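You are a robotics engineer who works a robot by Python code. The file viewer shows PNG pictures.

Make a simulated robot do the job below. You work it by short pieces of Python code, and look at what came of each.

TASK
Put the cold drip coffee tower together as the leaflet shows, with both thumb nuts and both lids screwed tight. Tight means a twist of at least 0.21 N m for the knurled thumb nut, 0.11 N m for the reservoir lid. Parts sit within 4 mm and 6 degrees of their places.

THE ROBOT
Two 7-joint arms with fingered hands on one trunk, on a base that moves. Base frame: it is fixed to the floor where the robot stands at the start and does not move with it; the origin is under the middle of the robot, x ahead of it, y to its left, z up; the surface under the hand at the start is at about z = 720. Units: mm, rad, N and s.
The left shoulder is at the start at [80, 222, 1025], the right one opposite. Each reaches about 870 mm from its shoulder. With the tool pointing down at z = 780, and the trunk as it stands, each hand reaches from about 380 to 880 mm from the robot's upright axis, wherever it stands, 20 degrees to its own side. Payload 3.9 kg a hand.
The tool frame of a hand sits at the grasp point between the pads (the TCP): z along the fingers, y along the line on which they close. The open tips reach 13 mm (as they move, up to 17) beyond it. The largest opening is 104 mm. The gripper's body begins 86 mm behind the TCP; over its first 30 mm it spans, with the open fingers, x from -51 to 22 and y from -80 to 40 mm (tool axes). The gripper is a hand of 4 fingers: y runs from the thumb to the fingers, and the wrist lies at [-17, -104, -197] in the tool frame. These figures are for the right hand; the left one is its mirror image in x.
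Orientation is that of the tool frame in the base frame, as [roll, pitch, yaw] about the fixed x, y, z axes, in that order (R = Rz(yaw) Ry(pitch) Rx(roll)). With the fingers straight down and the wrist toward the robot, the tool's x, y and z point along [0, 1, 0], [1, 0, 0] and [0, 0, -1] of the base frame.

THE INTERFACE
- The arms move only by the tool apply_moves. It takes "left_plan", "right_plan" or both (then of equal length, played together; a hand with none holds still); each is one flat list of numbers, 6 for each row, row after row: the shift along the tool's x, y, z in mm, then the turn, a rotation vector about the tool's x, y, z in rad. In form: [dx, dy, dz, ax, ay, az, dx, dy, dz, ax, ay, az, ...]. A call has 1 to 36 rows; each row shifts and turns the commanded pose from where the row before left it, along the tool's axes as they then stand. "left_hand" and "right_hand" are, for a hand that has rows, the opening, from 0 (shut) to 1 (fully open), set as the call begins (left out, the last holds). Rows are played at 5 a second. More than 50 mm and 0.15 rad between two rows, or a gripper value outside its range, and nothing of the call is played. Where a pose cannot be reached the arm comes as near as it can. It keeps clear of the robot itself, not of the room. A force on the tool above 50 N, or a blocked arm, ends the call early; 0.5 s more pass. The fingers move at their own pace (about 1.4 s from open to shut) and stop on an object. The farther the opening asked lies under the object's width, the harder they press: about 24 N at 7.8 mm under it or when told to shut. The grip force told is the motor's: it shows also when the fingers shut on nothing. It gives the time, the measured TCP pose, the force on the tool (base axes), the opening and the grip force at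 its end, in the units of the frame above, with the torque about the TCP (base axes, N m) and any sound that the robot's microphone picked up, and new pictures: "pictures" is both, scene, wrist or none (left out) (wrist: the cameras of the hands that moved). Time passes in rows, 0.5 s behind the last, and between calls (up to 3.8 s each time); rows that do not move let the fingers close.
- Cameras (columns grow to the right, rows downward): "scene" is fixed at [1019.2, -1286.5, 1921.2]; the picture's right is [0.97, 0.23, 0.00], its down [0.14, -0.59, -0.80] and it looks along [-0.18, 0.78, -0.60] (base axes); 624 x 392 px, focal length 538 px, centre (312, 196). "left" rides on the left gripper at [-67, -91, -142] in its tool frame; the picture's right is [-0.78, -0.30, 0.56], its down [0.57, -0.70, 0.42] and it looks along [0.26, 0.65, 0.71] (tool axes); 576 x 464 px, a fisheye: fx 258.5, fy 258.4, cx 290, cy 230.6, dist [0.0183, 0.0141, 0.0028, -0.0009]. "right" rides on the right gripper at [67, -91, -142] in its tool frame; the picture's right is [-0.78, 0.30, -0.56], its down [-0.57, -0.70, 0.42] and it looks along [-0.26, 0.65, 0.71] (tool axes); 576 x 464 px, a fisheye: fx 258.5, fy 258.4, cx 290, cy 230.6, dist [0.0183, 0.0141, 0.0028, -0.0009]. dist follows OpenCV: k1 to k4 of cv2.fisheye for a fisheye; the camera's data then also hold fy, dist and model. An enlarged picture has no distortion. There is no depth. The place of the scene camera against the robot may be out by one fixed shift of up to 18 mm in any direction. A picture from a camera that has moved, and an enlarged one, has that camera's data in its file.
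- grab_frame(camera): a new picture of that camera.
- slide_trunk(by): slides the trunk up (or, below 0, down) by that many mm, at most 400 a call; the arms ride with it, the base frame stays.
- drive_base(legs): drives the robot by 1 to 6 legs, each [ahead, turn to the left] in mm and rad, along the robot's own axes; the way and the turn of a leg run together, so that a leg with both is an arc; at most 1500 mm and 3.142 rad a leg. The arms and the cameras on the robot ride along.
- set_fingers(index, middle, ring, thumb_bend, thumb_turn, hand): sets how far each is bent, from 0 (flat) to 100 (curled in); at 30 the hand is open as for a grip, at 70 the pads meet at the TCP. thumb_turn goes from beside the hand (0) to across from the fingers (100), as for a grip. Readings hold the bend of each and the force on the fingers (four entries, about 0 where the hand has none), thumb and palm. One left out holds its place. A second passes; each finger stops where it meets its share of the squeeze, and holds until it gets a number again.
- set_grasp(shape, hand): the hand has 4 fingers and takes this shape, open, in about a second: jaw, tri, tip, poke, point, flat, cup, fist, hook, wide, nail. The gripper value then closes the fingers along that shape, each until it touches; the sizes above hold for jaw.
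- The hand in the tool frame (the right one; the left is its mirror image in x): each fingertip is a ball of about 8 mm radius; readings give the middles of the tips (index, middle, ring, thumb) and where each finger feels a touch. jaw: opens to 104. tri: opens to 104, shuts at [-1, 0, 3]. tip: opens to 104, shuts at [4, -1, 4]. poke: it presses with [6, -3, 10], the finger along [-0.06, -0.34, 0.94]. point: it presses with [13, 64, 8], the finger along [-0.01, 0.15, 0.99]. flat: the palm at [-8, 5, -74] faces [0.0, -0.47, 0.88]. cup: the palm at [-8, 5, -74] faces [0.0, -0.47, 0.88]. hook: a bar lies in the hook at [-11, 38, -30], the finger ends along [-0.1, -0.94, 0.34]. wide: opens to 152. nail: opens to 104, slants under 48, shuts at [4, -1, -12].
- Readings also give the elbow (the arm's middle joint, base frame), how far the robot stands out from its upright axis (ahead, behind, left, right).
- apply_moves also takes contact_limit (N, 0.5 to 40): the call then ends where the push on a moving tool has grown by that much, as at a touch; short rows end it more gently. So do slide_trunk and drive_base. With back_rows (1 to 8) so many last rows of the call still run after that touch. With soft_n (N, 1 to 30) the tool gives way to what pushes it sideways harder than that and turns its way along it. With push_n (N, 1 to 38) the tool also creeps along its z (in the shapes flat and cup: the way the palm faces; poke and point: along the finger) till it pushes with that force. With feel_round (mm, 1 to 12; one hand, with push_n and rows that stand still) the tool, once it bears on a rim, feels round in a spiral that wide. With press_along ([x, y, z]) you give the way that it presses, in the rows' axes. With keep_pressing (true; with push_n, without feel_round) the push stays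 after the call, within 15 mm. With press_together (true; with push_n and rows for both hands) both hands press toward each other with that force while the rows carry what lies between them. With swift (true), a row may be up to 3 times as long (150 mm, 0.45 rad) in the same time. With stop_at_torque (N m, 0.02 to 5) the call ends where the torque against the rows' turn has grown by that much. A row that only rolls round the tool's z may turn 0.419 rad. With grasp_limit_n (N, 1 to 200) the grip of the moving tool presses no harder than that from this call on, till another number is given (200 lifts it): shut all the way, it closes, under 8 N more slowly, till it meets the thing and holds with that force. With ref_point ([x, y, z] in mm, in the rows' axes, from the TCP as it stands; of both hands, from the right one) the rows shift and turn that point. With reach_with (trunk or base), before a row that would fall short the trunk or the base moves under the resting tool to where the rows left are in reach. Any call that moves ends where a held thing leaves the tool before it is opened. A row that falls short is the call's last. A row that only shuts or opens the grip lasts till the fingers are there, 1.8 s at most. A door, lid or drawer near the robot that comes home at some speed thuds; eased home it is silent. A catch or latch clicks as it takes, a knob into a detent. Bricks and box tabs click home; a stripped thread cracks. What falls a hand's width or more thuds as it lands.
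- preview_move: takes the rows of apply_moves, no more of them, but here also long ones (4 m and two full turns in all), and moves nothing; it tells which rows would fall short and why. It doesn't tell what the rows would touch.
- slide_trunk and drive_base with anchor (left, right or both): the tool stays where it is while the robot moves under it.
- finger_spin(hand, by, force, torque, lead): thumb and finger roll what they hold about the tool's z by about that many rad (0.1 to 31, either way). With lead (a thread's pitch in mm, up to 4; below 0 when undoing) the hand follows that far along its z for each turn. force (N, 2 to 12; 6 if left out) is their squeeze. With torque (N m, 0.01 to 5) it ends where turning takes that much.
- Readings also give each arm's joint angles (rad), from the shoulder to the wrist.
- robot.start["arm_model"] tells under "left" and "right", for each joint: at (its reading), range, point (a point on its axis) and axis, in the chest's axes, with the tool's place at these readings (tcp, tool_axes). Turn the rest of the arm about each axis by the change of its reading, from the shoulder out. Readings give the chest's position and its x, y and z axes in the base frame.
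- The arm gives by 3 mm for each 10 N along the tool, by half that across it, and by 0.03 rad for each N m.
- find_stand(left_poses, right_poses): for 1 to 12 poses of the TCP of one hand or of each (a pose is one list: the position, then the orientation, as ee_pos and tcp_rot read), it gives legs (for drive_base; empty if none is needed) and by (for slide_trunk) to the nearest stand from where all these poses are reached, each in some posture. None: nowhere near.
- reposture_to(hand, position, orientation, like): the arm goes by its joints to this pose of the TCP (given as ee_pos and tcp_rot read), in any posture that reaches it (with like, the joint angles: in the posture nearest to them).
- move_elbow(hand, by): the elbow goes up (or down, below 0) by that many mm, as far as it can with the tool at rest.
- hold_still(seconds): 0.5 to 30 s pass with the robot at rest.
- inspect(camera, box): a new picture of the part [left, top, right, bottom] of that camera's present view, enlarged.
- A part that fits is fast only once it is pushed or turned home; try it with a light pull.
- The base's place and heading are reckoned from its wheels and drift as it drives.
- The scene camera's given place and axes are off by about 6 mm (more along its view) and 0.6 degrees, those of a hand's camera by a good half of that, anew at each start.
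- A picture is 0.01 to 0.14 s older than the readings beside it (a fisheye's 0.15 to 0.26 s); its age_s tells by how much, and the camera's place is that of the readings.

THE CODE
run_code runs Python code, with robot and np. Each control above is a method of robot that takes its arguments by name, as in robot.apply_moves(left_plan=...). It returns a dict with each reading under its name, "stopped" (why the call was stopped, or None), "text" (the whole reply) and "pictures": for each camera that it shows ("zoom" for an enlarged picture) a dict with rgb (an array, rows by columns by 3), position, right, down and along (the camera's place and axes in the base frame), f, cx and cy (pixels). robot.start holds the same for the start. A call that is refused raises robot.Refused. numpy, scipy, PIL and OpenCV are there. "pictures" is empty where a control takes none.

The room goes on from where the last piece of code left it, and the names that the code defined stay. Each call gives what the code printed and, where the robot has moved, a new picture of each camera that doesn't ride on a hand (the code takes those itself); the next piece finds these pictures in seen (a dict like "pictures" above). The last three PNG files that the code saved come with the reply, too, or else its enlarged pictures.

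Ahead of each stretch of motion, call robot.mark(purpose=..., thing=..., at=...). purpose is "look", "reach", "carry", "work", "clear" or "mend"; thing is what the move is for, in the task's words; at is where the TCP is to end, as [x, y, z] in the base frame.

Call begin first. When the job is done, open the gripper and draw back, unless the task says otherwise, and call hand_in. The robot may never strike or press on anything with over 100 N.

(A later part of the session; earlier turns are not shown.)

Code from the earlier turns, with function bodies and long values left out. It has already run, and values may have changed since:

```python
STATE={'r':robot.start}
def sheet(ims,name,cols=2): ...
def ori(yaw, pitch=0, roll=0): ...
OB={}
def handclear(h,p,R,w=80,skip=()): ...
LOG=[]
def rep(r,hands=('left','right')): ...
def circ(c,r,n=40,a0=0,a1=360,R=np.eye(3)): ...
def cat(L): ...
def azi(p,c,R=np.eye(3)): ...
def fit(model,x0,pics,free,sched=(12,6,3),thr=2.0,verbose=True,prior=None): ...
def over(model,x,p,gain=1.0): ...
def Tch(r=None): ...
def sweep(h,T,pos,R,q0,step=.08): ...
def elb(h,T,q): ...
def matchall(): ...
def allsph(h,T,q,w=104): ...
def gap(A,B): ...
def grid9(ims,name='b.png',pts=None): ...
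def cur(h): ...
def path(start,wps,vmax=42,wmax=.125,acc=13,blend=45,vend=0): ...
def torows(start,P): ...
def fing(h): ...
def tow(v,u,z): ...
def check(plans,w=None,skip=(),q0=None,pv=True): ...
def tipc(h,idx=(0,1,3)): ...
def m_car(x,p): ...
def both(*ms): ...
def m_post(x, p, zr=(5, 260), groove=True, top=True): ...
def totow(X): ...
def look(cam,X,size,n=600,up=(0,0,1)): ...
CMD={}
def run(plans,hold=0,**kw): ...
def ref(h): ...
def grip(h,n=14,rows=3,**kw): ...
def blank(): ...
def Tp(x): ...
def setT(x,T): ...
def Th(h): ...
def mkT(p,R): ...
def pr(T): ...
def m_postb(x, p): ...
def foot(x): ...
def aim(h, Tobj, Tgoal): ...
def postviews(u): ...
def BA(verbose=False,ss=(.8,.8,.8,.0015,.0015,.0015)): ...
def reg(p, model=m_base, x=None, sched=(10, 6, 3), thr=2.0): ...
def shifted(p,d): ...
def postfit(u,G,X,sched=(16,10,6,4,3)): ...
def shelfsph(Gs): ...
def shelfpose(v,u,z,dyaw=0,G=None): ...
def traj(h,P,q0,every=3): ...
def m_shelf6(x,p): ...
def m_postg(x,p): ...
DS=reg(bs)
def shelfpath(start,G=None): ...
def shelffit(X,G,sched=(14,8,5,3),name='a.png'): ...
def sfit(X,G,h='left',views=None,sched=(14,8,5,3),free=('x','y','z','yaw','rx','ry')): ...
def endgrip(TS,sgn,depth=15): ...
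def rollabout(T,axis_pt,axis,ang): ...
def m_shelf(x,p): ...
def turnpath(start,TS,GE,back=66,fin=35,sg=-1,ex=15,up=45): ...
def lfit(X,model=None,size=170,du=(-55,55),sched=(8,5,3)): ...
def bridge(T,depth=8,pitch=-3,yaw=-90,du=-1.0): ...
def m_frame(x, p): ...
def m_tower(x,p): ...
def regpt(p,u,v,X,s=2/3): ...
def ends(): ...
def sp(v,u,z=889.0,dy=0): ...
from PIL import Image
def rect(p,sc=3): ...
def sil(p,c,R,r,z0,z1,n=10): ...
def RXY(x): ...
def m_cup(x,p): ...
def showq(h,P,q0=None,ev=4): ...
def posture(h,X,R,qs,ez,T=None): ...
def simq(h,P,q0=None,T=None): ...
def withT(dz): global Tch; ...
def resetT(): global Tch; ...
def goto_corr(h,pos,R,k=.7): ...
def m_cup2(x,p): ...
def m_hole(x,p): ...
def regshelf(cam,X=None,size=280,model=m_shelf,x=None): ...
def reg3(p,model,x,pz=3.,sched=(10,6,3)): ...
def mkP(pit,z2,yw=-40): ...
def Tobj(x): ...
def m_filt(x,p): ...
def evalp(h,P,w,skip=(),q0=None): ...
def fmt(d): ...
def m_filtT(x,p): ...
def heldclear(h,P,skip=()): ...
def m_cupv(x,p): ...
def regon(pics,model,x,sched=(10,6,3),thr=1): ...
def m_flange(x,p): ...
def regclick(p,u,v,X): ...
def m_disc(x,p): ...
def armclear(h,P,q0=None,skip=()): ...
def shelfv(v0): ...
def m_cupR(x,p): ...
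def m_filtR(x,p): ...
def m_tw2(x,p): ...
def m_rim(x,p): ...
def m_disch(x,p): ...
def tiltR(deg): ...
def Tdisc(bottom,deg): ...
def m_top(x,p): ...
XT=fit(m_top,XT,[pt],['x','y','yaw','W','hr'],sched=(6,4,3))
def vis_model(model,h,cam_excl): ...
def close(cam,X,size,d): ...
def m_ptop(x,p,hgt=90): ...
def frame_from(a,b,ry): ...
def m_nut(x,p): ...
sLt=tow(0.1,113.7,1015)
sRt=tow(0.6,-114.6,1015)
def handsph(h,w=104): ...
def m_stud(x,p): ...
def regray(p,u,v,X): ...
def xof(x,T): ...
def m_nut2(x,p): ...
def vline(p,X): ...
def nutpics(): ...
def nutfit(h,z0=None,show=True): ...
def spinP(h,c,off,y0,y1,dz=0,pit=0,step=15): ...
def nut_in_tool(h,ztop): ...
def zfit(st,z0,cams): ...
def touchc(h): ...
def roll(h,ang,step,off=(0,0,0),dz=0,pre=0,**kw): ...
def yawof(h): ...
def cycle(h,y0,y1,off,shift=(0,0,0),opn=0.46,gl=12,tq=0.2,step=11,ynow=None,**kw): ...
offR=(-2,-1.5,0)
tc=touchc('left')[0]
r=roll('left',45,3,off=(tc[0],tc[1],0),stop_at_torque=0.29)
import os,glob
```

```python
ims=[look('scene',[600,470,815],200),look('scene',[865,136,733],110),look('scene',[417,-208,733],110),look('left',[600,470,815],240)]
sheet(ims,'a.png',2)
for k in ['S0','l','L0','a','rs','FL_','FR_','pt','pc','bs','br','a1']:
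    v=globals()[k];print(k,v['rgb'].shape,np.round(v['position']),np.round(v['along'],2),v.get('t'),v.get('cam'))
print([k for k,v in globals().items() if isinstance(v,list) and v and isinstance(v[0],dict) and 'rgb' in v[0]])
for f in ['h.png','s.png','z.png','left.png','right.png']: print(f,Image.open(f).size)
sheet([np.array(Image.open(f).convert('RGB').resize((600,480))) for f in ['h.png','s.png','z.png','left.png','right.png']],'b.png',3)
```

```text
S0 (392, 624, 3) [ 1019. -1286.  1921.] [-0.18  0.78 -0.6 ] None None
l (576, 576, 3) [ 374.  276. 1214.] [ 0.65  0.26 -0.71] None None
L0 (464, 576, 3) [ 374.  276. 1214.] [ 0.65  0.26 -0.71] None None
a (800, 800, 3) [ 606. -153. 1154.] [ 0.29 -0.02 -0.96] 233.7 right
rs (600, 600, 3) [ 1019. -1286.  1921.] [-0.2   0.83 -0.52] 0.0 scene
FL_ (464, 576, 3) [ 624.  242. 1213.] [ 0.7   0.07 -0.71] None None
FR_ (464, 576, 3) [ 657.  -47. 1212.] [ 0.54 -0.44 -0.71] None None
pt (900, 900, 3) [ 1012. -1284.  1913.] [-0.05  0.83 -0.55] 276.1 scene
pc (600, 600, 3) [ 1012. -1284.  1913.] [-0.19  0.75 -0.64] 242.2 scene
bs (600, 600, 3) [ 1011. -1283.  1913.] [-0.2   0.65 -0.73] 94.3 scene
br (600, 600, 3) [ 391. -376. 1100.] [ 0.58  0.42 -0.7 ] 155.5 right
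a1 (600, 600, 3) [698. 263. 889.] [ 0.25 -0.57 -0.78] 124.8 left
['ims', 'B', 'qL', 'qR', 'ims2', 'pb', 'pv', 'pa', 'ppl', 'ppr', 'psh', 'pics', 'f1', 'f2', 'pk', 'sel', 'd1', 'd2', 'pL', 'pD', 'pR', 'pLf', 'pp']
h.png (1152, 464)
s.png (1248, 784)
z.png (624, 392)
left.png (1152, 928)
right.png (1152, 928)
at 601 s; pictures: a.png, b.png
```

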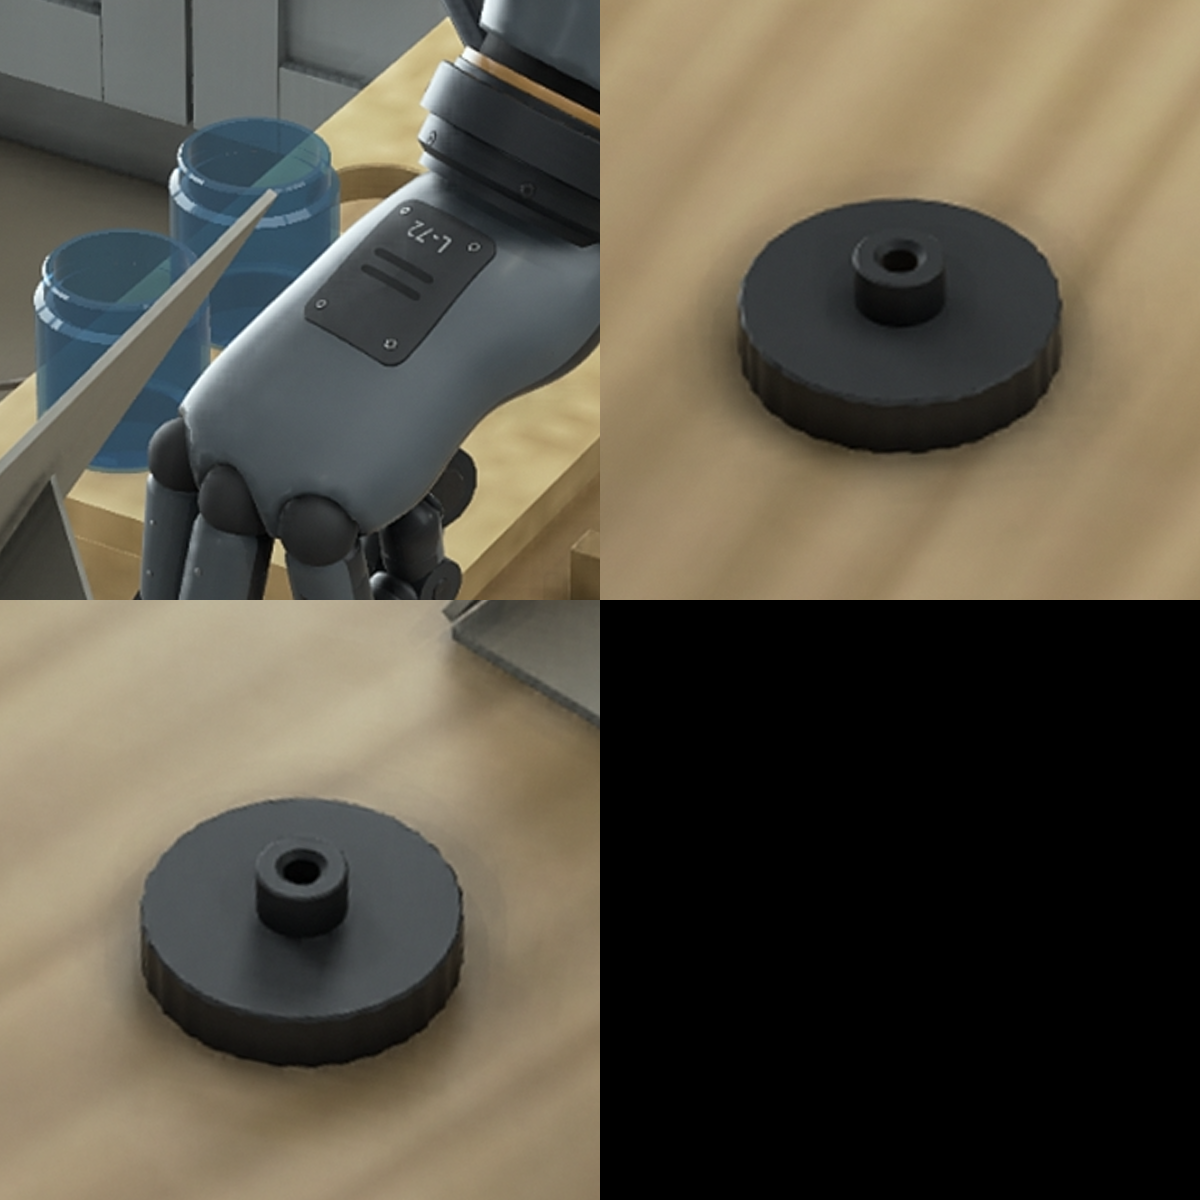

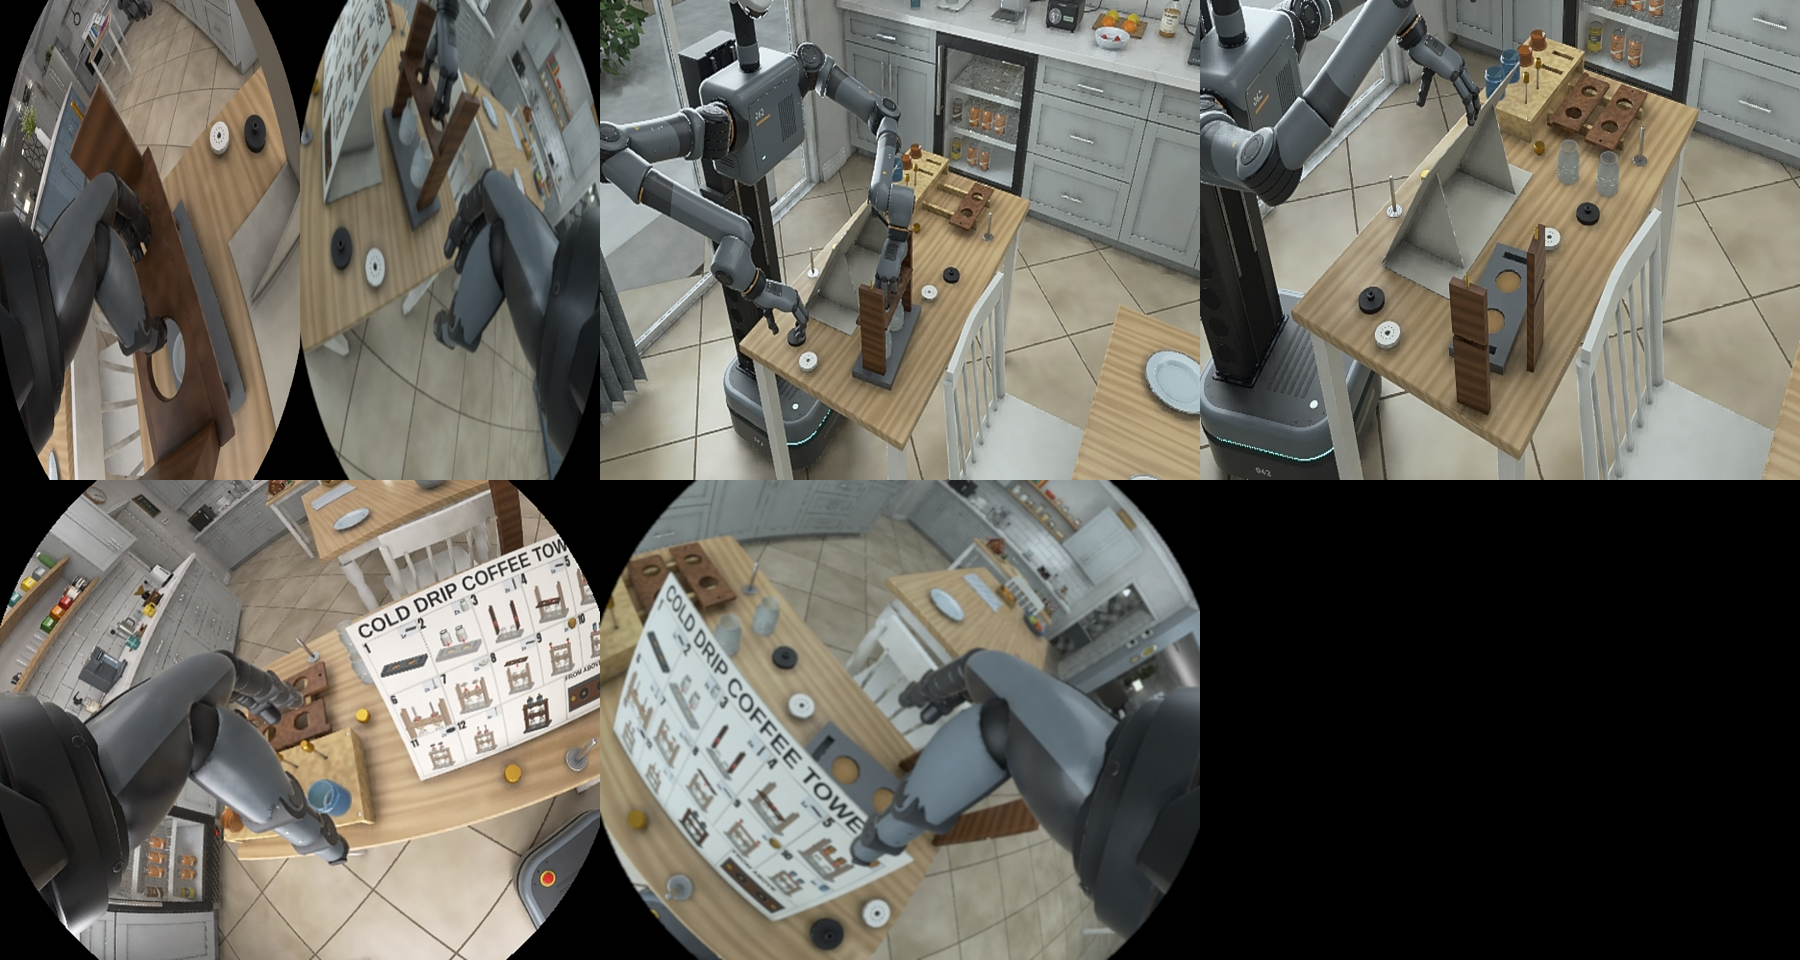

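```python
OB['nutL']=(np.r_[sLt[:2],1014.5],np.eye(3),(15,15,11.5));OB['nutR']=(np.r_[sRt[:2],1014.5],np.eye(3),(15,15,11.5))
T=Tch();print(T.round(2))
for X in ([547,436,826],[572,519,826],[637,421,848],[661,492,848]):
  for yaw in(-20,-45,-70,-95):
    S=sweep('left',T,np.array(X,float),ori(yaw),np.array([0.6,0.9,-1.0,2.0,0.5,-0.9,0.5]))
    if not S: print(X,yaw,'none');continue
    print(X,yaw,len(S));
    for q in S[::max(1,len(S)//4)]: print('     ',q.round(2),elb('left',T,q).round())
for e in LOG:
    if 'left_ee_pos' in e and e['left_ee_pos'][1]>400: print(e['t'],e['left_ee_pos'],e['left_joint angles'],e['left_elbow'],e['chest position'])
```

```text
[[   0.96    0.29   -0.    186.1 ]
 [  -0.29    0.96   -0.     86.3 ]
 [  -0.      0.      1.   1288.8 ]
 [   0.      0.      0.      1.  ]]
[547, 436, 826] -20 none
[547, 436, 826] -45 63
      [-1.11  1.39 -0.07  1.92 -0.11  0.21  0.92] [ 273.  571. 1293.]
      [-1.02  1.09  0.1   1.78 -0.98  0.46  1.59] [ 218.  554. 1236.]
      [-0.81  0.48  0.47  1.77 -1.68  1.02  1.79] [ 161.  457. 1111.]
      [-0.4  -0.08  1.    1.83 -2.21  1.58  1.55] [ 219.  305. 1015.]
      [ 0.2  -0.31  1.67  1.92 -2.72  1.91  1.14] [ 348.  205. 1009.]
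[547, 436, 826] -70 94
      [ 1.09  1.87 -2.51  1.97  0.6   0.48  0.12] [ 421.  543. 1357.]
      [-0.18  1.88 -1.18  1.97  0.52  0.46  0.23] [ 402.  551. 1349.]
      [-0.94  1.55 -0.22  1.77 -0.26  0.52  0.84] [ 324.  572. 1301.]
      [-0.76  0.75  0.34  1.64 -1.47  1.14  1.45] [ 206.  508. 1138.]
      [-0.18 -0.05  1.15  1.74 -2.42  1.93  1.14] [ 279.  303. 1001.]
[547, 436, 826] -95 62
      [ 0.8   1.82 -1.81  1.84  2.82 -0.67 -2.26] [ 438.  539. 1345.]
      [-0.01  1.81 -0.94  1.85  2.7  -0.68 -2.14] [ 415.  549. 1335.]
      [-0.7   1.62 -0.13  1.87  2.35 -0.77 -1.9 ] [ 362.  567. 1302.]
      [-0.71  0.95  0.26  1.92  1.67 -1.27 -1.63] [ 251.  538. 1166.]
      [-0.39  0.28  0.59  1.92  1.1  -1.9  -1.74] [ 252.  394. 1028.]
[572, 519, 826] -20 61
      [-1.11  1.24  0.03  1.79 -0.19  0.13  1.25] [ 238.  565. 1272.]
      [-1.01  1.    0.21  1.66 -1.07  0.38  1.93] [ 201.  545. 1221.]
      [-0.75  0.43  0.62  1.65 -1.77  0.93  2.06] [ 169.  446. 1095.]
      [-0.27 -0.05  1.21  1.72 -2.29  1.45  1.78] [ 254.  312. 1006.]
      [ 0.36 -0.15  1.9   1.81 -2.79  1.75  1.34] [ 401.  234. 1013.]
[572, 519, 826] -45 110
      [ 1.03  1.88 -2.49  1.86  1.01  0.56  0.12] [ 417.  544. 1357.]
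      [-0.46  1.88 -0.94  1.86  0.98  0.51  0.18] [ 396.  552. 1352.]
      [-1.02  1.4  -0.08  1.63 -0.17  0.47  1.01] [ 285.  572. 1284.]
      [-0.66  0.55  0.6   1.49 -1.62  1.18  1.64] [ 204.  471. 1096.]
      [ 0.21 -0.02  1.7   1.65 -2.77  1.94  1.12] [ 382.  284. 1005.]
[572, 519, 826] -70 84
      [ 1.    1.79 -2.48  1.65  0.53  0.75  0.25] [ 436.  540. 1343.]
      [-0.12  1.81 -1.25  1.63  0.34  0.72  0.42] [ 401.  555. 1330.]
      [-0.81  1.46 -0.22  1.44 -0.39  0.8   0.9 ] [ 318.  572. 1271.]
      [-0.6   0.74  0.48  1.34 -1.5   1.35  1.29] [ 245.  505. 1116.]
[572, 519, 826] -95 48
      [ 0.3   1.76 -1.29  1.52  2.83 -0.92 -2.33] [ 431.  546. 1320.]
      [-0.3   1.69 -0.58  1.53  2.63 -0.95 -2.2 ] [ 398.  558. 1303.]
      [-0.63  1.38  0.02  1.58  2.18 -1.12 -1.95] [ 332.  568. 1247.]
      [-0.54  0.87  0.38  1.62  1.62 -1.53 -1.8 ] [ 277.  523. 1131.]
[637, 421, 848] -20 124
      [ 0.17 -0.36  1.43  1.97 -2.71  1.56  1.71] [ 343.  194. 1012.]
      [-0.74  0.81  0.32  1.82 -1.89  0.67  2.64] [ 220.  518. 1145.]
      [-0.88  1.52 -0.16  1.9  -0.53 -0.09  1.87] [ 325.  572. 1292.]
      [-0.79  0.85  0.13  2.13  0.75 -0.64  0.09] [ 216.  523. 1157.]
[637, 421, 848] -45 118
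      [ 1.32  1.87 -2.48  2.07  1.33  0.22 -0.1 ] [ 427.  539. 1363.]
      [-0.28  1.88 -0.81  2.07  1.28  0.17 -0.01] [ 407.  549. 1352.]
      [-0.78  1.58 -0.25  1.82 -0.15  0.23  1.2 ] [ 344.  570. 1296.]
      [-0.6   0.7   0.38  1.67 -1.69  1.    2.  ] [ 239.  496. 1107.]
      [ 0.25 -0.21  1.48  1.84 -2.77  1.84  1.34] [ 378.  225. 1009.]
[637, 421, 848] -70 85
      [ 1.27  1.77 -2.51  1.81  0.41  0.51  0.48] [ 451.  532. 1353.]
      [ 0.17  1.8  -1.31  1.77  0.11  0.51  0.74] [ 418.  550. 1329.]
      [-0.56  1.48 -0.29  1.59 -0.63  0.67  1.27] [ 352.  567. 1261.]
      [-0.44  0.7   0.4   1.51 -1.67  1.33  1.59] [ 280.  489. 1089.]
      [ 0.07  0.02  1.17  1.64 -2.59  1.96  1.21] [ 358.  301. 1002.]
[637, 421, 848] -95 58
      [ 1.13  1.69 -1.99  1.67  2.8  -0.77 -2.11] [ 477.  521. 1340.]
      [ 0.42  1.73 -1.18  1.71  2.58 -0.81 -1.93] [ 444.  541. 1318.]
      [-0.24  1.57 -0.38  1.73  2.28 -0.92 -1.74] [ 400.  558. 1276.]
      [-0.4   1.03  0.15  1.76  1.69 -1.34 -1.53] [ 326.  535. 1150.]
      [-0.17  0.41  0.52  1.76  1.11 -1.9  -1.62] [ 330.  410. 1029.]
[661, 492, 848] -20 155
      [ 0.35 -0.13  1.63  1.77 -2.82  1.64  1.58] [ 408.  239. 1014.]
      [-0.75  1.07  0.21  1.59 -1.42  0.51  2.36] [ 260.  552. 1193.]
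      [-0.9   1.46 -0.04  1.9   0.72 -0.1   0.59] [ 313.  572. 1284.]
      [-0.11  0.01  0.87  1.93  0.6  -1.46 -0.87] [ 312.  309. 1000.]
      [ 1.35  0.42  2.41  1.67 -0.74 -1.43 -2.2 ] [ 618.  264. 1239.]
[661, 492, 848] -45 98
      [ 1.21  1.82 -2.47  1.78  0.84  0.45  0.41] [ 438.  537. 1355.]
      [-0.09  1.83 -1.1   1.76  0.62  0.4   0.61] [ 407.  552. 1337.]
      [-0.7   1.45 -0.19  1.52 -0.44  0.51  1.4 ] [ 332.  570. 1263.]
      [-0.45  0.65  0.54  1.43 -1.71  1.19  1.81] [ 272.  483. 1084.]
      [ 0.26  0.04  1.5   1.58 -2.76  1.84  1.33] [ 406.  293. 1012.]
[661, 492, 848] -70 52
      [ 0.19  1.74 -1.01  1.53  2.83 -0.73 -1.88] [ 429.  547. 1318.]
      [-0.38  1.59 -0.28  1.56  2.48 -0.78 -1.65] [ 388.  562. 1285.]
      [-0.5   1.13  0.2   1.62  1.85 -1.09 -1.37] [ 320.  552. 1183.]
      [-0.26  0.58  0.56  1.64  1.28 -1.59 -1.38] [ 316.  459. 1060.]
[661, 492, 848] -95 49
      [ 0.82  1.65 -1.67  1.38  2.8  -0.99 -2.18] [ 475.  525. 1314.]
      [ 0.25  1.63 -0.95  1.42  2.57 -1.04 -2.03] [ 442.  543. 1290.]
      [-0.21  1.44 -0.27  1.45  2.2  -1.17 -1.84] [ 397.  555. 1240.]
      [-0.27  0.98  0.22  1.48  1.66 -1.53 -1.7 ] [ 353.  524. 1135.]
      [-0.04  0.53  0.61  1.47  1.1  -1.95 -1.78] [ 375.  431. 1047.]
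89.7 [786.9, 498.3, 781.2] [-0.173, 1.335, -0.304, 1.581, 1.281, -0.565, 0.049] [394.6, 551.6, 1142.8] [185.3, 88.3, 1222.3]
91.9 [790.4, 497.6, 755.1] [-0.113, 1.26, -0.356, 1.499, 1.258, -0.553, 0.003] [399.4, 539.9, 1121.0] [185.4, 88.3, 1222.3]
92.8 [789.6, 496.3, 749.0] [-0.108, 1.248, -0.363, 1.489, 1.253, -0.548, -0.002] [399.5, 538.3, 1119.9] [185.4, 88.2, 1222.3]
94.3 [789.2, 496.5, 749.1] [-0.106, 1.25, -0.363, 1.489, 1.257, -0.552, -0.003] [399.5, 538.3, 1119.9] [185.3, 88.4, 1222.3]
173.1 [598.0, 599.2, 859.9] [-0.749, 0.885, 0.595, 1.646, 1.721, -1.121, -1.197] [235.3, 537.1, 1151.7] [185.7, 87.0, 1276.4]
174.4 [595.4, 603.6, 797.5] [-0.644, 0.846, 0.478, 1.492, 1.693, -1.068, -1.318] [250.1, 524.6, 1129.4] [185.8, 86.9, 1276.0]
177.0 [595.6, 603.4, 797.7] [-0.644, 0.846, 0.478, 1.494, 1.693, -1.066, -1.316] [250.1, 524.6, 1129.4] [185.9, 86.8, 1275.9]
196.1 [620.2, 685.6, 796.4] [0.349, 1.501, -2.009, 0.927, 0.852, 1.045, 0.63] [436.1, 542.1, 1233.7] [186.1, 88.0, 1277.2]
198.6 [620.4, 685.3, 796.6] [0.349, 1.503, -2.007, 0.93, 0.852, 1.044, 0.628] [436.3, 541.9, 1233.1] [186.3, 87.8, 1277.1]
282.7 [902.2, 463.8, 786.9] [0.782, 0.972, -1.384, 0.944, 0.895, -1.079, 2.061] [555.6, 417.0, 1166.8] [185.1, 87.6, 1278.0]
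284.6 [902.8, 463.1, 754.3] [0.771, 0.82, -1.4, 0.705, 0.913, -0.993, 2.009] [560.1, 382.8, 1139.8] [185.1, 87.5, 1278.0]
286.6 [902.8, 463.0, 754.3] [0.773, 0.819, -1.401, 0.707, 0.911, -0.993, 2.011] [560.1, 382.6, 1140.1] [185.2, 87.5, 1278.0]
288.1 [902.3, 462.5, 750.4] [0.771, 0.798, -1.412, 0.684, 0.892, -0.997, 2.026] [556.0, 375.2, 1135.2] [185.0, 87.5, 1278.0]
289.4 [902.4, 462.7, 750.2] [0.771, 0.798, -1.412, 0.684, 0.892, -0.995, 2.026] [556.0, 375.2, 1135.2] [185.2, 87.5, 1278.0]
290.7 [902.3, 462.9, 780.0] [0.792, 0.934, -1.422, 0.892, 0.892, -1.065, 2.079] [561.5, 410.0, 1163.2] [185.2, 87.7, 1278.2]
at 601 s; pictures: none, as the robot has not moved
```

```python
p0,R0=cur('left');q00=np.array(STATE['r']['left_joint angles'])
g1=np.array([547,436,826.])
for yw in(-72,-80):
  P=path((p0,R0),[(p0+[0,0,40],R0,15),((690,180,1062),ori(-100),120),((570,400,985),ori(yw),60),(g1+[0,0,62],ori(yw))])
  print('yaw',yw,len(P))
  for ez in(None,1180,1130):
    q0=q00 if ez is None else posture('left',p0,R0,q00,ez)
    print(' start',q0.round(2),elb('left',Tch(),q0).round(),fmt(evalp('left',P,60,skip=('nutL','studL','top','postL'),q0=q0)),armclear('left',P,q0))
showq('left',P,None,2)
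print(robot.preview_move(left_plan=torows(cur('left'),P))['text'][:600])
```

```text
yaw -72 19
 start [ 1.18  0.79 -1.09  1.57  1.92 -1.22 -1.03] [ 614.  328. 1249.] J4 2.34 J6 0.53 dq 0.16 lim 0.03 cl 29 em 0.0062 q [ 1.04  2.11 -2.    2.06  2.83 -0.53 -1.98] el [ 369.  544. 1394.] (174, 'nutL')
 start [ 0.95  0.64 -0.77  1.57  1.65 -1.44 -0.97] [ 595.  316. 1181.] J4 2.35 J6 1.01 dq 0.38 lim 0.11 cl 29 em 0.001 q [-1.    1.    0.48  2.15  1.76 -1.01 -1.27] el [ 207.  548. 1226.] (157, 'sheet')
 start [ 0.8   0.44 -0.51  1.56  1.41 -1.65 -0.98] [ 569.  284. 1129.] J4 2.38 J6 1.5 dq 0.16 lim 0.13 cl 29 em 0.0003 q [-0.71  0.51  0.57  2.16  1.41 -1.5  -1.26] el [ 187.  462. 1098.] (115, 'sheet')
yaw -80 19
 start [ 1.18  0.79 -1.09  1.57  1.92 -1.22 -1.03] [ 614.  328. 1249.] J4 2.31 J6 0.6 dq 0.15 lim 0.03 cl 30 em 0.0133 q [ 0.85  2.07 -1.8   2.04  2.83 -0.6  -2.06] el [ 385.  542. 1395.] (174, 'nutL')
 start [ 0.95  0.64 -0.77  1.57  1.65 -1.44 -0.97] [ 595.  316. 1181.] J4 2.32 J6 1.05 dq 0.36 lim 0.15 cl 30 em 0.0008 q [-0.96  1.04  0.46  2.11  1.81 -1.08 -1.38] el [ 223.  553. 1226.] (157, 'sheet')
 start [ 0.8   0.44 -0.51  1.56  1.41 -1.65 -0.98] [ 569.  284. 1129.] J4 2.35 J6 1.56 dq 0.15 lim 0.17 cl 30 em 0.0003 q [-0.68  0.55  0.56  2.13  1.44 -1.56 -1.35] el [ 200.  472. 1099.] (115, 'sheet')
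     2 [ 724.  -47. 1051.] [ 1.21  0.82 -1.07  1.59  1.95 -1.25 -0.99] [ 616.  332. 1261.]
     4 [ 714.   20. 1062.] [ 1.12  1.08 -1.02  1.84  1.98 -1.17 -0.89] [ 591.  404. 1275.]
     6 [ 701.  100. 1061.] [ 0.99  1.37 -0.96  2.05  2.03 -1.07 -0.86] [ 542.  474. 1299.]
     8 [ 680.  177. 1053.] [ 0.84  1.68 -0.91  2.2   2.16 -0.93 -0.93] [ 478.  520. 1341.]
     10 [ 651.  250. 1036.] [ 0.71  1.97 -0.94  2.29  2.37 -0.79 -1.14] [ 418.  533. 1394.]
     12 [ 614.  319. 1013.] [ 0.65  2.18 -1.08  2.31  2.6  -0.69 -1.43] [ 376.  526. 1433.]
     14 [578. 384. 984.] [ 0.64  2.27 -1.31  2.26  2.77 -0.67 -1.73] [ 354.  521. 1446.]
     16 [557. 421. 929.] [ 0.66  2.17 -1.52  2.14  2.83 -0.63 -1.95] [ 370.  532. 1422.]
     18 [548. 434. 894.] [ 0.81  2.08 -1.74  2.05  2.83 -0.61 -2.04] [ 382.  540. 1399.]
     19 [547. 436. 888.] [ 0.86  2.07 -1.81  2.04  2.83 -0.61 -2.06] [ 384.  542. 1394.]
every row is in reach
left fingertips at the last pose, as now bent (base frame): [[547.0, 421.0, 883.0], [566.0, 423.0, 884.0], [581.0, 447.0, 951.0], [546.0, 458.0, 883.0]]
at 601 s; pictures: scene
```

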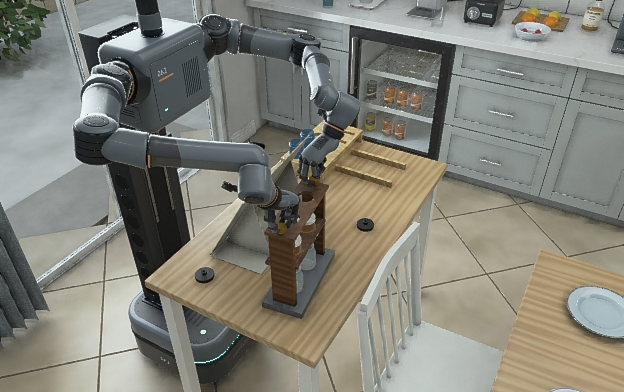

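```python
def m_lid(x,p):
    # origin: middle of the lid's top face
    R=RXY(x);c=np.array([x['x'],x['y'],x['z']]);a=azi(p,c,R)
    return cat([circ(c,x['r']-.5,30,a+105,a+255,R=R),circ(c-R@[0,0,x['h']],x['r']-.3,26,a-70,a+70,R=R),circ(c-R@[0,0,.5],x['r']-.3,16,a-60,a+60,R=R)]+sil(p,c,R,x['r'],-x['h']+2,-2,4)
      +sil(p,c,R,x['rb'],2,x['hb']-2,4)+[circ(c,x['rb'],10,a-60,a+60,R=R),circ(c+R@[0,0,x['hb']],x['rb']-.5,10,a+115,a+245,R=R)])
pL1=close('scene',[865,136,730],100,DS);pL2=close('scene',[417,-208,730],100,DS)
XL1=dict(x=865,y=136,z=733,rx=0,ry=0,r=29.8,h=12.3,rb=8.5,hb=10);XL2=dict(XL1,x=417,y=-208)
XL1=fit(m_lid,XL1,[pL1],['x','y'],sched=(25,12,6));XL1=fit(m_lid,XL1,[pL1],['x','y','r','h','rb','hb'],sched=(8,5,3))
XL2=fit(m_lid,XL2,[pL2],['x','y'],sched=(25,12,6));XL2=fit(m_lid,XL2,[pL2],['x','y','r','h','rb','hb'],sched=(8,5,3))
sheet([over(m_lid,XL1,pL1,1.5),over(m_lid,XL2,pL2,1.5)],'a.png',2);blank()
for e in LOG:
    if 'right_ee_pos' in e and e['right_ee_pos'][2]<800 and e['right_ee_pos'][0]<520: print(e['t'],e['right_ee_pos'],e['right_joint angles'],e['right_elbow'],e['right_grip_width'],e['right_contact_force'])
```

```text
{'x': 865.58, 'y': 135.69} n [100] med 1.21
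{'x': 865.63, 'y': 135.49, 'r': 29.76, 'h': 11.85, 'rb': 8.06, 'hb': 11.81} n [100] med 0.56
{'x': 418.45, 'y': -209.87} n [104] med 1.33
{'x': 418.39, 'y': -209.67, 'r': 29.2, 'h': 13.12, 'rb': 8.43, 'hb': 9.38} n [104] med 0.59
255.1 [485.2, -283.0, 774.5] [0.447, 1.403, -1.578, 1.984, -0.426, -0.59, 1.923] [181.3, -430.6, 1216.6] 11.0 [0.1, 0.1, -0.3]
257.4 [484.7, -282.9, 735.4] [0.419, 1.302, -1.581, 1.84, -0.508, -0.555, 1.998] [191.8, -425.5, 1188.7] 74.1 [0.4, 0.5, 0.7]
259.5 [484.5, -283.1, 735.5] [0.419, 1.302, -1.583, 1.84, -0.508, -0.555, 1.998] [191.8, -425.5, 1188.7] 45.1 [0.0, 0.3, -0.4]
307.4 [430.4, 151.1, 787.6] [0.81, 0.456, -1.913, 1.967, 0.073, -0.745, 0.862] [374.5, -282.1, 1088.1] 52.2 [0.3, -0.4, -0.5]
308.3 [430.4, 151.0, 787.6] [0.81, 0.456, -1.913, 1.967, 0.073, -0.745, 0.862] [374.5, -282.1, 1088.1] 52.2 [0.6, -0.6, -0.8]
310.1 [435.8, 150.7, 740.1] [0.728, 0.41, -1.916, 1.796, 0.021, -0.642, 0.846] [362.3, -271.5, 1068.8] 47.1 [0.3, 0.5, -0.4]
312.4 [435.6, 150.8, 740.2] [0.726, 0.41, -1.916, 1.796, 0.021, -0.642, 0.846] [362.3, -271.5, 1068.8] 25.8 [-0.7, -0.8, -0.2]
313.7 [435.2, 152.4, 755.8] [0.75, 0.426, -1.913, 1.854, 0.042, -0.679, 0.843] [363.2, -274.2, 1075.2] 24.9 [-0.4, 0.2, -0.5]
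at 601 s; pictures: a.png, n.png
```

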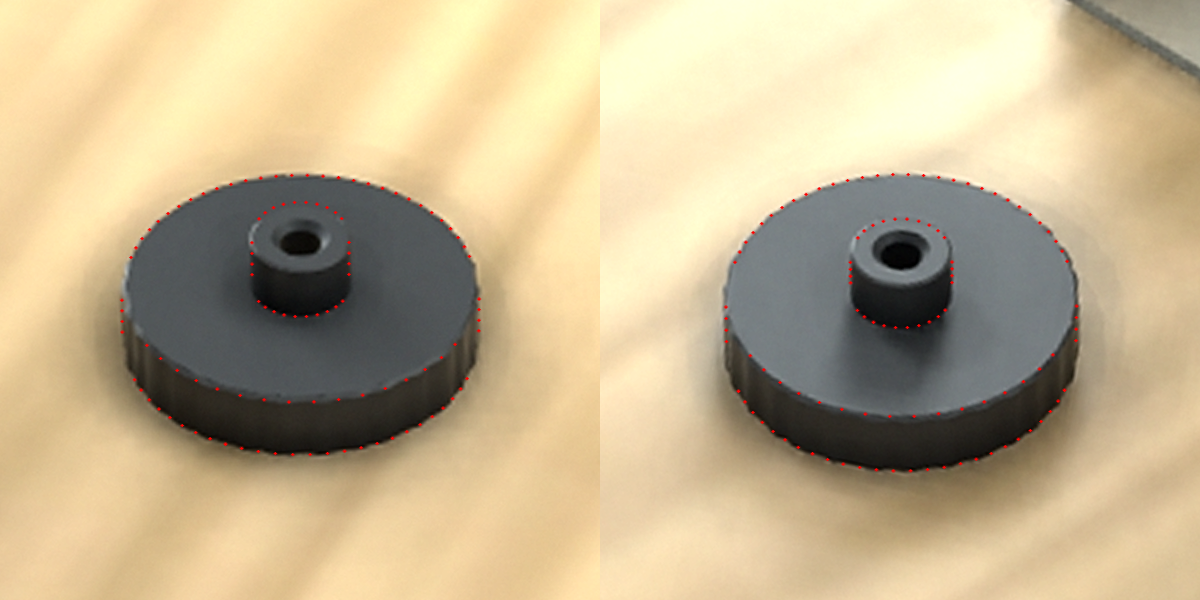

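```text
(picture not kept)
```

```python
pl0,Rl0=cur('left');pr0,Rr0=cur('right')
upL=(pl0+[0,0,40],Rl0);upR=(pr0+[0,0,38],Rr0)
l2=np.array([418.4,-209.7,734.])
qR=np.array(STATE['r']['right_joint angles'])
for yw,via in((-8,[((645,-340,1062),ori(35),50),((575,-335,915),ori(10),60),((450,-245,835),None,40)]),(-15,[((640,-335,1060),ori(30),50),((560,-320,915),ori(0),60),((450,-240,830),None,40)]),(-25,[((640,-335,1060),ori(25),50),((560,-320,915),ori(-10),60),((450,-240,830),None,40)])):
    via=[(a,b if b is not None else ori(yw),c) for a,b,c in via]
    PR=path(upR,via+[(l2+[0,0,45],ori(yw))])
    print(yw,len(PR),fmt(evalp('right',PR+[(l2,ori(yw))],80,skip=('lid2',))),armclear('right',PR))
    print('   ',min((handclear('right',p,R,80,('lid2',))+(i,) for i,(p,R) in enumerate(PR))))
showq('right',PR,None,2)
qL=posture('left',*upL,np.array(STATE['r']['left_joint angles']),1150)
PL=path(upL,[((735,190,1050),ori(-100),120),((610,420,960),ori(-75),60),(g1+[0,0,62],ori(-72))])
print(len(PL),fmt(evalp('left',PL,80,q0=qL)),armclear('left',PL,qL),min((handclear('left',p,R,80)+(i,) for i,(p,R) in enumerate(PL))))
showq('left',PL,qL,2)
```

```text
-8 18 J4 2.24 J6 0.32 dq 0.48 lim 0.27 cl 13 em 0.0006 q [ 0.09  1.2  -1.41  1.94 -0.63 -0.73  1.87] el [ 137. -402. 1158.] (169, 'sheet')
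    (13, 'nutR', 42, 6)
-15 19 J4 2.26 J6 0.38 dq 0.45 lim 0.25 cl 13 em 0.0008 q [ 0.24  1.2  -1.59  1.96 -0.59 -0.87  2.03] el [ 165. -408. 1161.] (165, 'sheet')
    (13, 'nutR', 42, 7)
-25 20 J4 2.29 J6 0.44 dq 0.39 lim 0.23 cl 14 em 0.0009 q [ 0.34  1.16 -1.72  1.98 -0.5  -1.05  2.17] el [ 188. -407. 1157.] (157, 'sheet')
    (14, 'nutR', 42, 7)
     2 [ 685. -279. 1061.] [ 1.32  1.3  -1.34  1.68  2.19 -0.98 -0.93] [ 313. -419. 1335.]
     4 [ 670. -298. 1061.] [ 1.33  1.43 -1.39  1.83  2.11 -0.83 -0.7 ] [ 279. -428. 1347.]
     6 [ 653. -318. 1060.] [ 1.34  1.56 -1.47  1.97  1.94 -0.68 -0.39] [ 245. -432. 1360.]
     8 [ 633. -332. 1044.] [ 1.33  1.66 -1.58  2.12  1.59 -0.54  0.06] [ 215. -433. 1365.]
     10 [ 602. -328.  991.] [ 1.15  1.69 -1.66  2.22  0.87 -0.44  0.79] [ 198. -436. 1349.]
     12 [ 567. -319.  932.] [ 0.87  1.65 -1.61  2.23  0.28 -0.54  1.43] [ 192. -439. 1319.]
     14 [ 514. -286.  879.] [ 0.65  1.57 -1.6   2.27 -0.08 -0.77  1.8 ] [ 186. -440. 1283.]
     16 [ 459. -246.  835.] [ 0.48  1.44 -1.65  2.28 -0.29 -0.99  2.  ] [ 182. -435. 1239.]
     18 [ 429. -220.  796.] [ 0.39  1.31 -1.7   2.19 -0.42 -1.08  2.09] [ 181. -425. 1200.]
     20 [ 418. -210.  779.] [ 0.36  1.26 -1.71  2.15 -0.46 -1.09  2.11] [ 181. -420. 1185.]
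18 J4 2.18 J6 1.38 dq 0.16 lim 0.33 cl 15 em 0.001 q [-0.78  0.62  0.54  2.16  1.48 -1.38 -1.25] el [ 184.  487. 1125.] (128, 'sheet') (15, 'sheet', 42, 9)
     2 [ 725.  -16. 1060.] [ 0.8   0.56 -0.48  1.68  1.5  -1.66 -0.88] [ 575.  317. 1144.]
     4 [ 729.   59. 1057.] [ 0.63  0.71 -0.35  1.85  1.52 -1.65 -0.83] [ 548.  378. 1132.]
     6 [ 727.  141. 1049.] [ 0.41  0.86 -0.17  1.97  1.56 -1.63 -0.81] [ 505.  438. 1128.]
     8 [ 711.  220. 1034.] [ 0.13  0.95  0.04  2.07  1.59 -1.58 -0.82] [ 444.  487. 1128.]
     10 [ 679.  293. 1010.] [-0.18  0.96  0.28  2.15  1.6  -1.53 -0.88] [ 371.  515. 1128.]
     12 [642. 361. 983.] [-0.45  0.87  0.47  2.18  1.58 -1.51 -0.97] [ 298.  522. 1127.]
     14 [598. 418. 946.] [-0.64  0.75  0.58  2.17  1.56 -1.47 -1.1 ] [ 235.  510. 1126.]
     16 [561. 432. 904.] [-0.75  0.65  0.56  2.17  1.5  -1.41 -1.2 ] [ 197.  494. 1125.]
     18 [547. 436. 888.] [-0.78  0.62  0.54  2.16  1.48 -1.38 -1.25] [ 184.  487. 1125.]
at 601 s; pictures: none, as the robot has not moved
```

```python
robot.mark(purpose='clear',thing='knurled thumb nuts',at=upL[0].tolist())
CMD.clear()
upL=(pl0+[0,0,44],Rl0);upR=(pr0+[0,0,44],Rr0)
Pl=[(pl0,Rl0)]+path((pl0,Rl0),[upL],vmax=25);Pr=[(pr0,Rr0)]+path((pr0,Rr0),[upR],vmax=25)
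r=run({'left':Pl,'right':Pr},left_hand=0.5,right_hand=0.5)
robot.mark(purpose='reach',thing='blue reservoir (first) and its lid',at=(g1+[0,0,62]).tolist())
r=robot.move_elbow(hand='left',by=-105);rep(r,('left',));CMD.pop('left',None)
PL=path(ref('left'),[((745,230,1065),ori(-98),110),((615,420,965),ori(-75),60),(g1+[0,0,62],ori(-72))])
PR=path(ref('right'),[((640,-338,1066),ori(25),50),((560,-320,915),ori(-10),60),((450,-240,830),ori(-25),40),(l2+[0,0,45],ori(-25))])
check({'left':PL,'right':PR},w={'left':80,'right':80})
print(fmt(evalp('left',PL,80)));print(fmt(evalp('right',PR,80)))
```

```text
t 603.4 stopped None
  left [724.2, -46.2, 1066.2] yaw/pitch/roll -125.6 0.1 0.4 F [0.2, 0.0, 0.6] M [0.01, -0.01, 0.01] w 52.7 gf 0.0 
    q [1.222, 0.817, -1.038, 1.587, 1.96, -1.281, -0.986] elbow [616.0, 331.1, 1265.0]
  right [691.1, -270.3, 1070.7] yaw/pitch/roll 67.7 0.0 0.3 F [-0.5, 0.2, 0.1] M [0.0, 0.03, -0.01] w 51.3 gf 0.0 
    q [1.319, 1.253, -1.299, 1.627, 2.206, -1.063, -0.997] elbow [326.8, -415.2, 1331.4]
   miss [0.4 0.7 0.4] [-0.15 -0.11 -0.52]
   miss [-0.2  1.   3.6] [-0.03 -0.11 -0.46]
t 604.5 stopped None
  left [723.9, -47.5, 1065.6] yaw/pitch/roll -125.6 0.5 0.1 F [0.7, -0.4, 0.2] M [0.03, 0.01, -0.03] w 52.7 gf 0.0 
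    q [0.906, 0.525, -0.553, 1.587, 1.541, -1.641, -0.918] elbow [589.2, 294.2, 1164.2]
rows 20 {('left', 'hand'): (28, 'nutL', 34, 'row 2'), ('left', 'arm'): (135, 'sheet', 5, 'row 1'), ('right', 'hand'): (18, 'nutR', 41, 'row 9'), ('right', 'arm'): (157, 'sheet', 15, 'row 15')} between arms 114
   left end q [-0.81  0.67  0.53  2.16  1.52 -1.33 -1.24] elbow [ 185.  497. 1138.] limit margin 0.34
   right end q [ 0.35  1.27 -1.69  2.15 -0.46 -1.09  2.1 ] elbow [ 178. -419. 1183.] limit margin 0.22
   every row is in reach
J4 2.17 J6 1.33 dq 0.17 lim 0.34 cl 28 em 0.0009 q [-0.81  0.67  0.53  2.16  1.52 -1.33 -1.24] el [ 185.  497. 1138.]
J4 2.29 J6 0.45 dq 0.39 lim 0.22 cl 18 em 0.0006 q [ 0.35  1.27 -1.69  2.15 -0.46 -1.09  2.1 ] el [ 178. -419. 1183.]
at 605 s; pictures: scene
```

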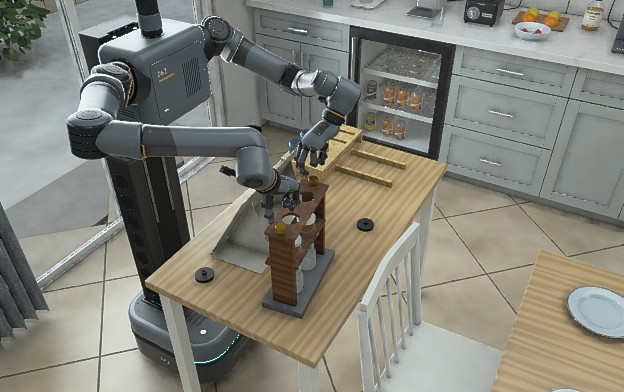

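```python
XTop=dict(XT,x=708.6,y=-160.2,z=1003,yaw=-7.77)
pp=[close('left',tow(0,0,1003),290,np.zeros(3)),close('right',tow(0,0,1003),290,np.zeros(3)),close('scene',tow(0,0,1003),290,DS)]
oo=[]
for p in pp:
    y=fit(vis_model(m_top,['left','right'],2),XTop,[p],['x','y','yaw'],sched=(12,6,3));oo.append(over(m_top,y,p))
pn=close('scene',sLt+[0,0,5],70,DS);oo.append(vline(pn,sLt))
sheet(oo,'b.png',2)
r=run({'left':PL,'right':PR},left_hand=0.76,right_hand=0.76)
pA=[close('left',[547,436,815],130,np.zeros(3)),close('scene',[547,436,815],130,DS),close('right',[418,-210,730],110,np.zeros(3)),close('left',[600,470,810],260,np.zeros(3))]
sheet(pA,'a.png',2)
```

```text
{'x': 707.9, 'y': -159.27, 'yaw': -8.77} n [40] med 0.3
{'x': 707.83, 'y': -158.53, 'yaw': -8.83} n [104] med 0.36
{'x': 708.9, 'y': -159.15, 'yaw': -8.75} n [102] med 0.29
t 609.0 stopped None
  left [549.7, 438.0, 888.1] yaw/pitch/roll -72.0 -0.1 0.6 F [-0.9, -0.3, 0.2] M [0.01, 0.0, -0.01] w 82.3 gf 0.1 
    q [-0.782, 0.616, 0.543, 2.162, 1.48, -1.377, -1.251] elbow [183.0, 488.3, 1125.4]
  right [418.6, -205.8, 780.3] yaw/pitch/roll -25.3 -0.0 -0.2 F [0.0, 0.0, 0.1] M [-0.01, -0.01, -0.03] w 80.1 gf 0.0 
    q [0.342, 1.257, -1.691, 2.154, -0.459, -1.107, 2.1] elbow [178.3, -416.7, 1182.5]
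   miss [2.7 2.  0.1] [ 0.26 -0.52  0.05]
   miss [0.2 3.9 1.3] [-0.14  0.1  -0.31]
at 609 s; pictures: scene, b.png, a.png
```

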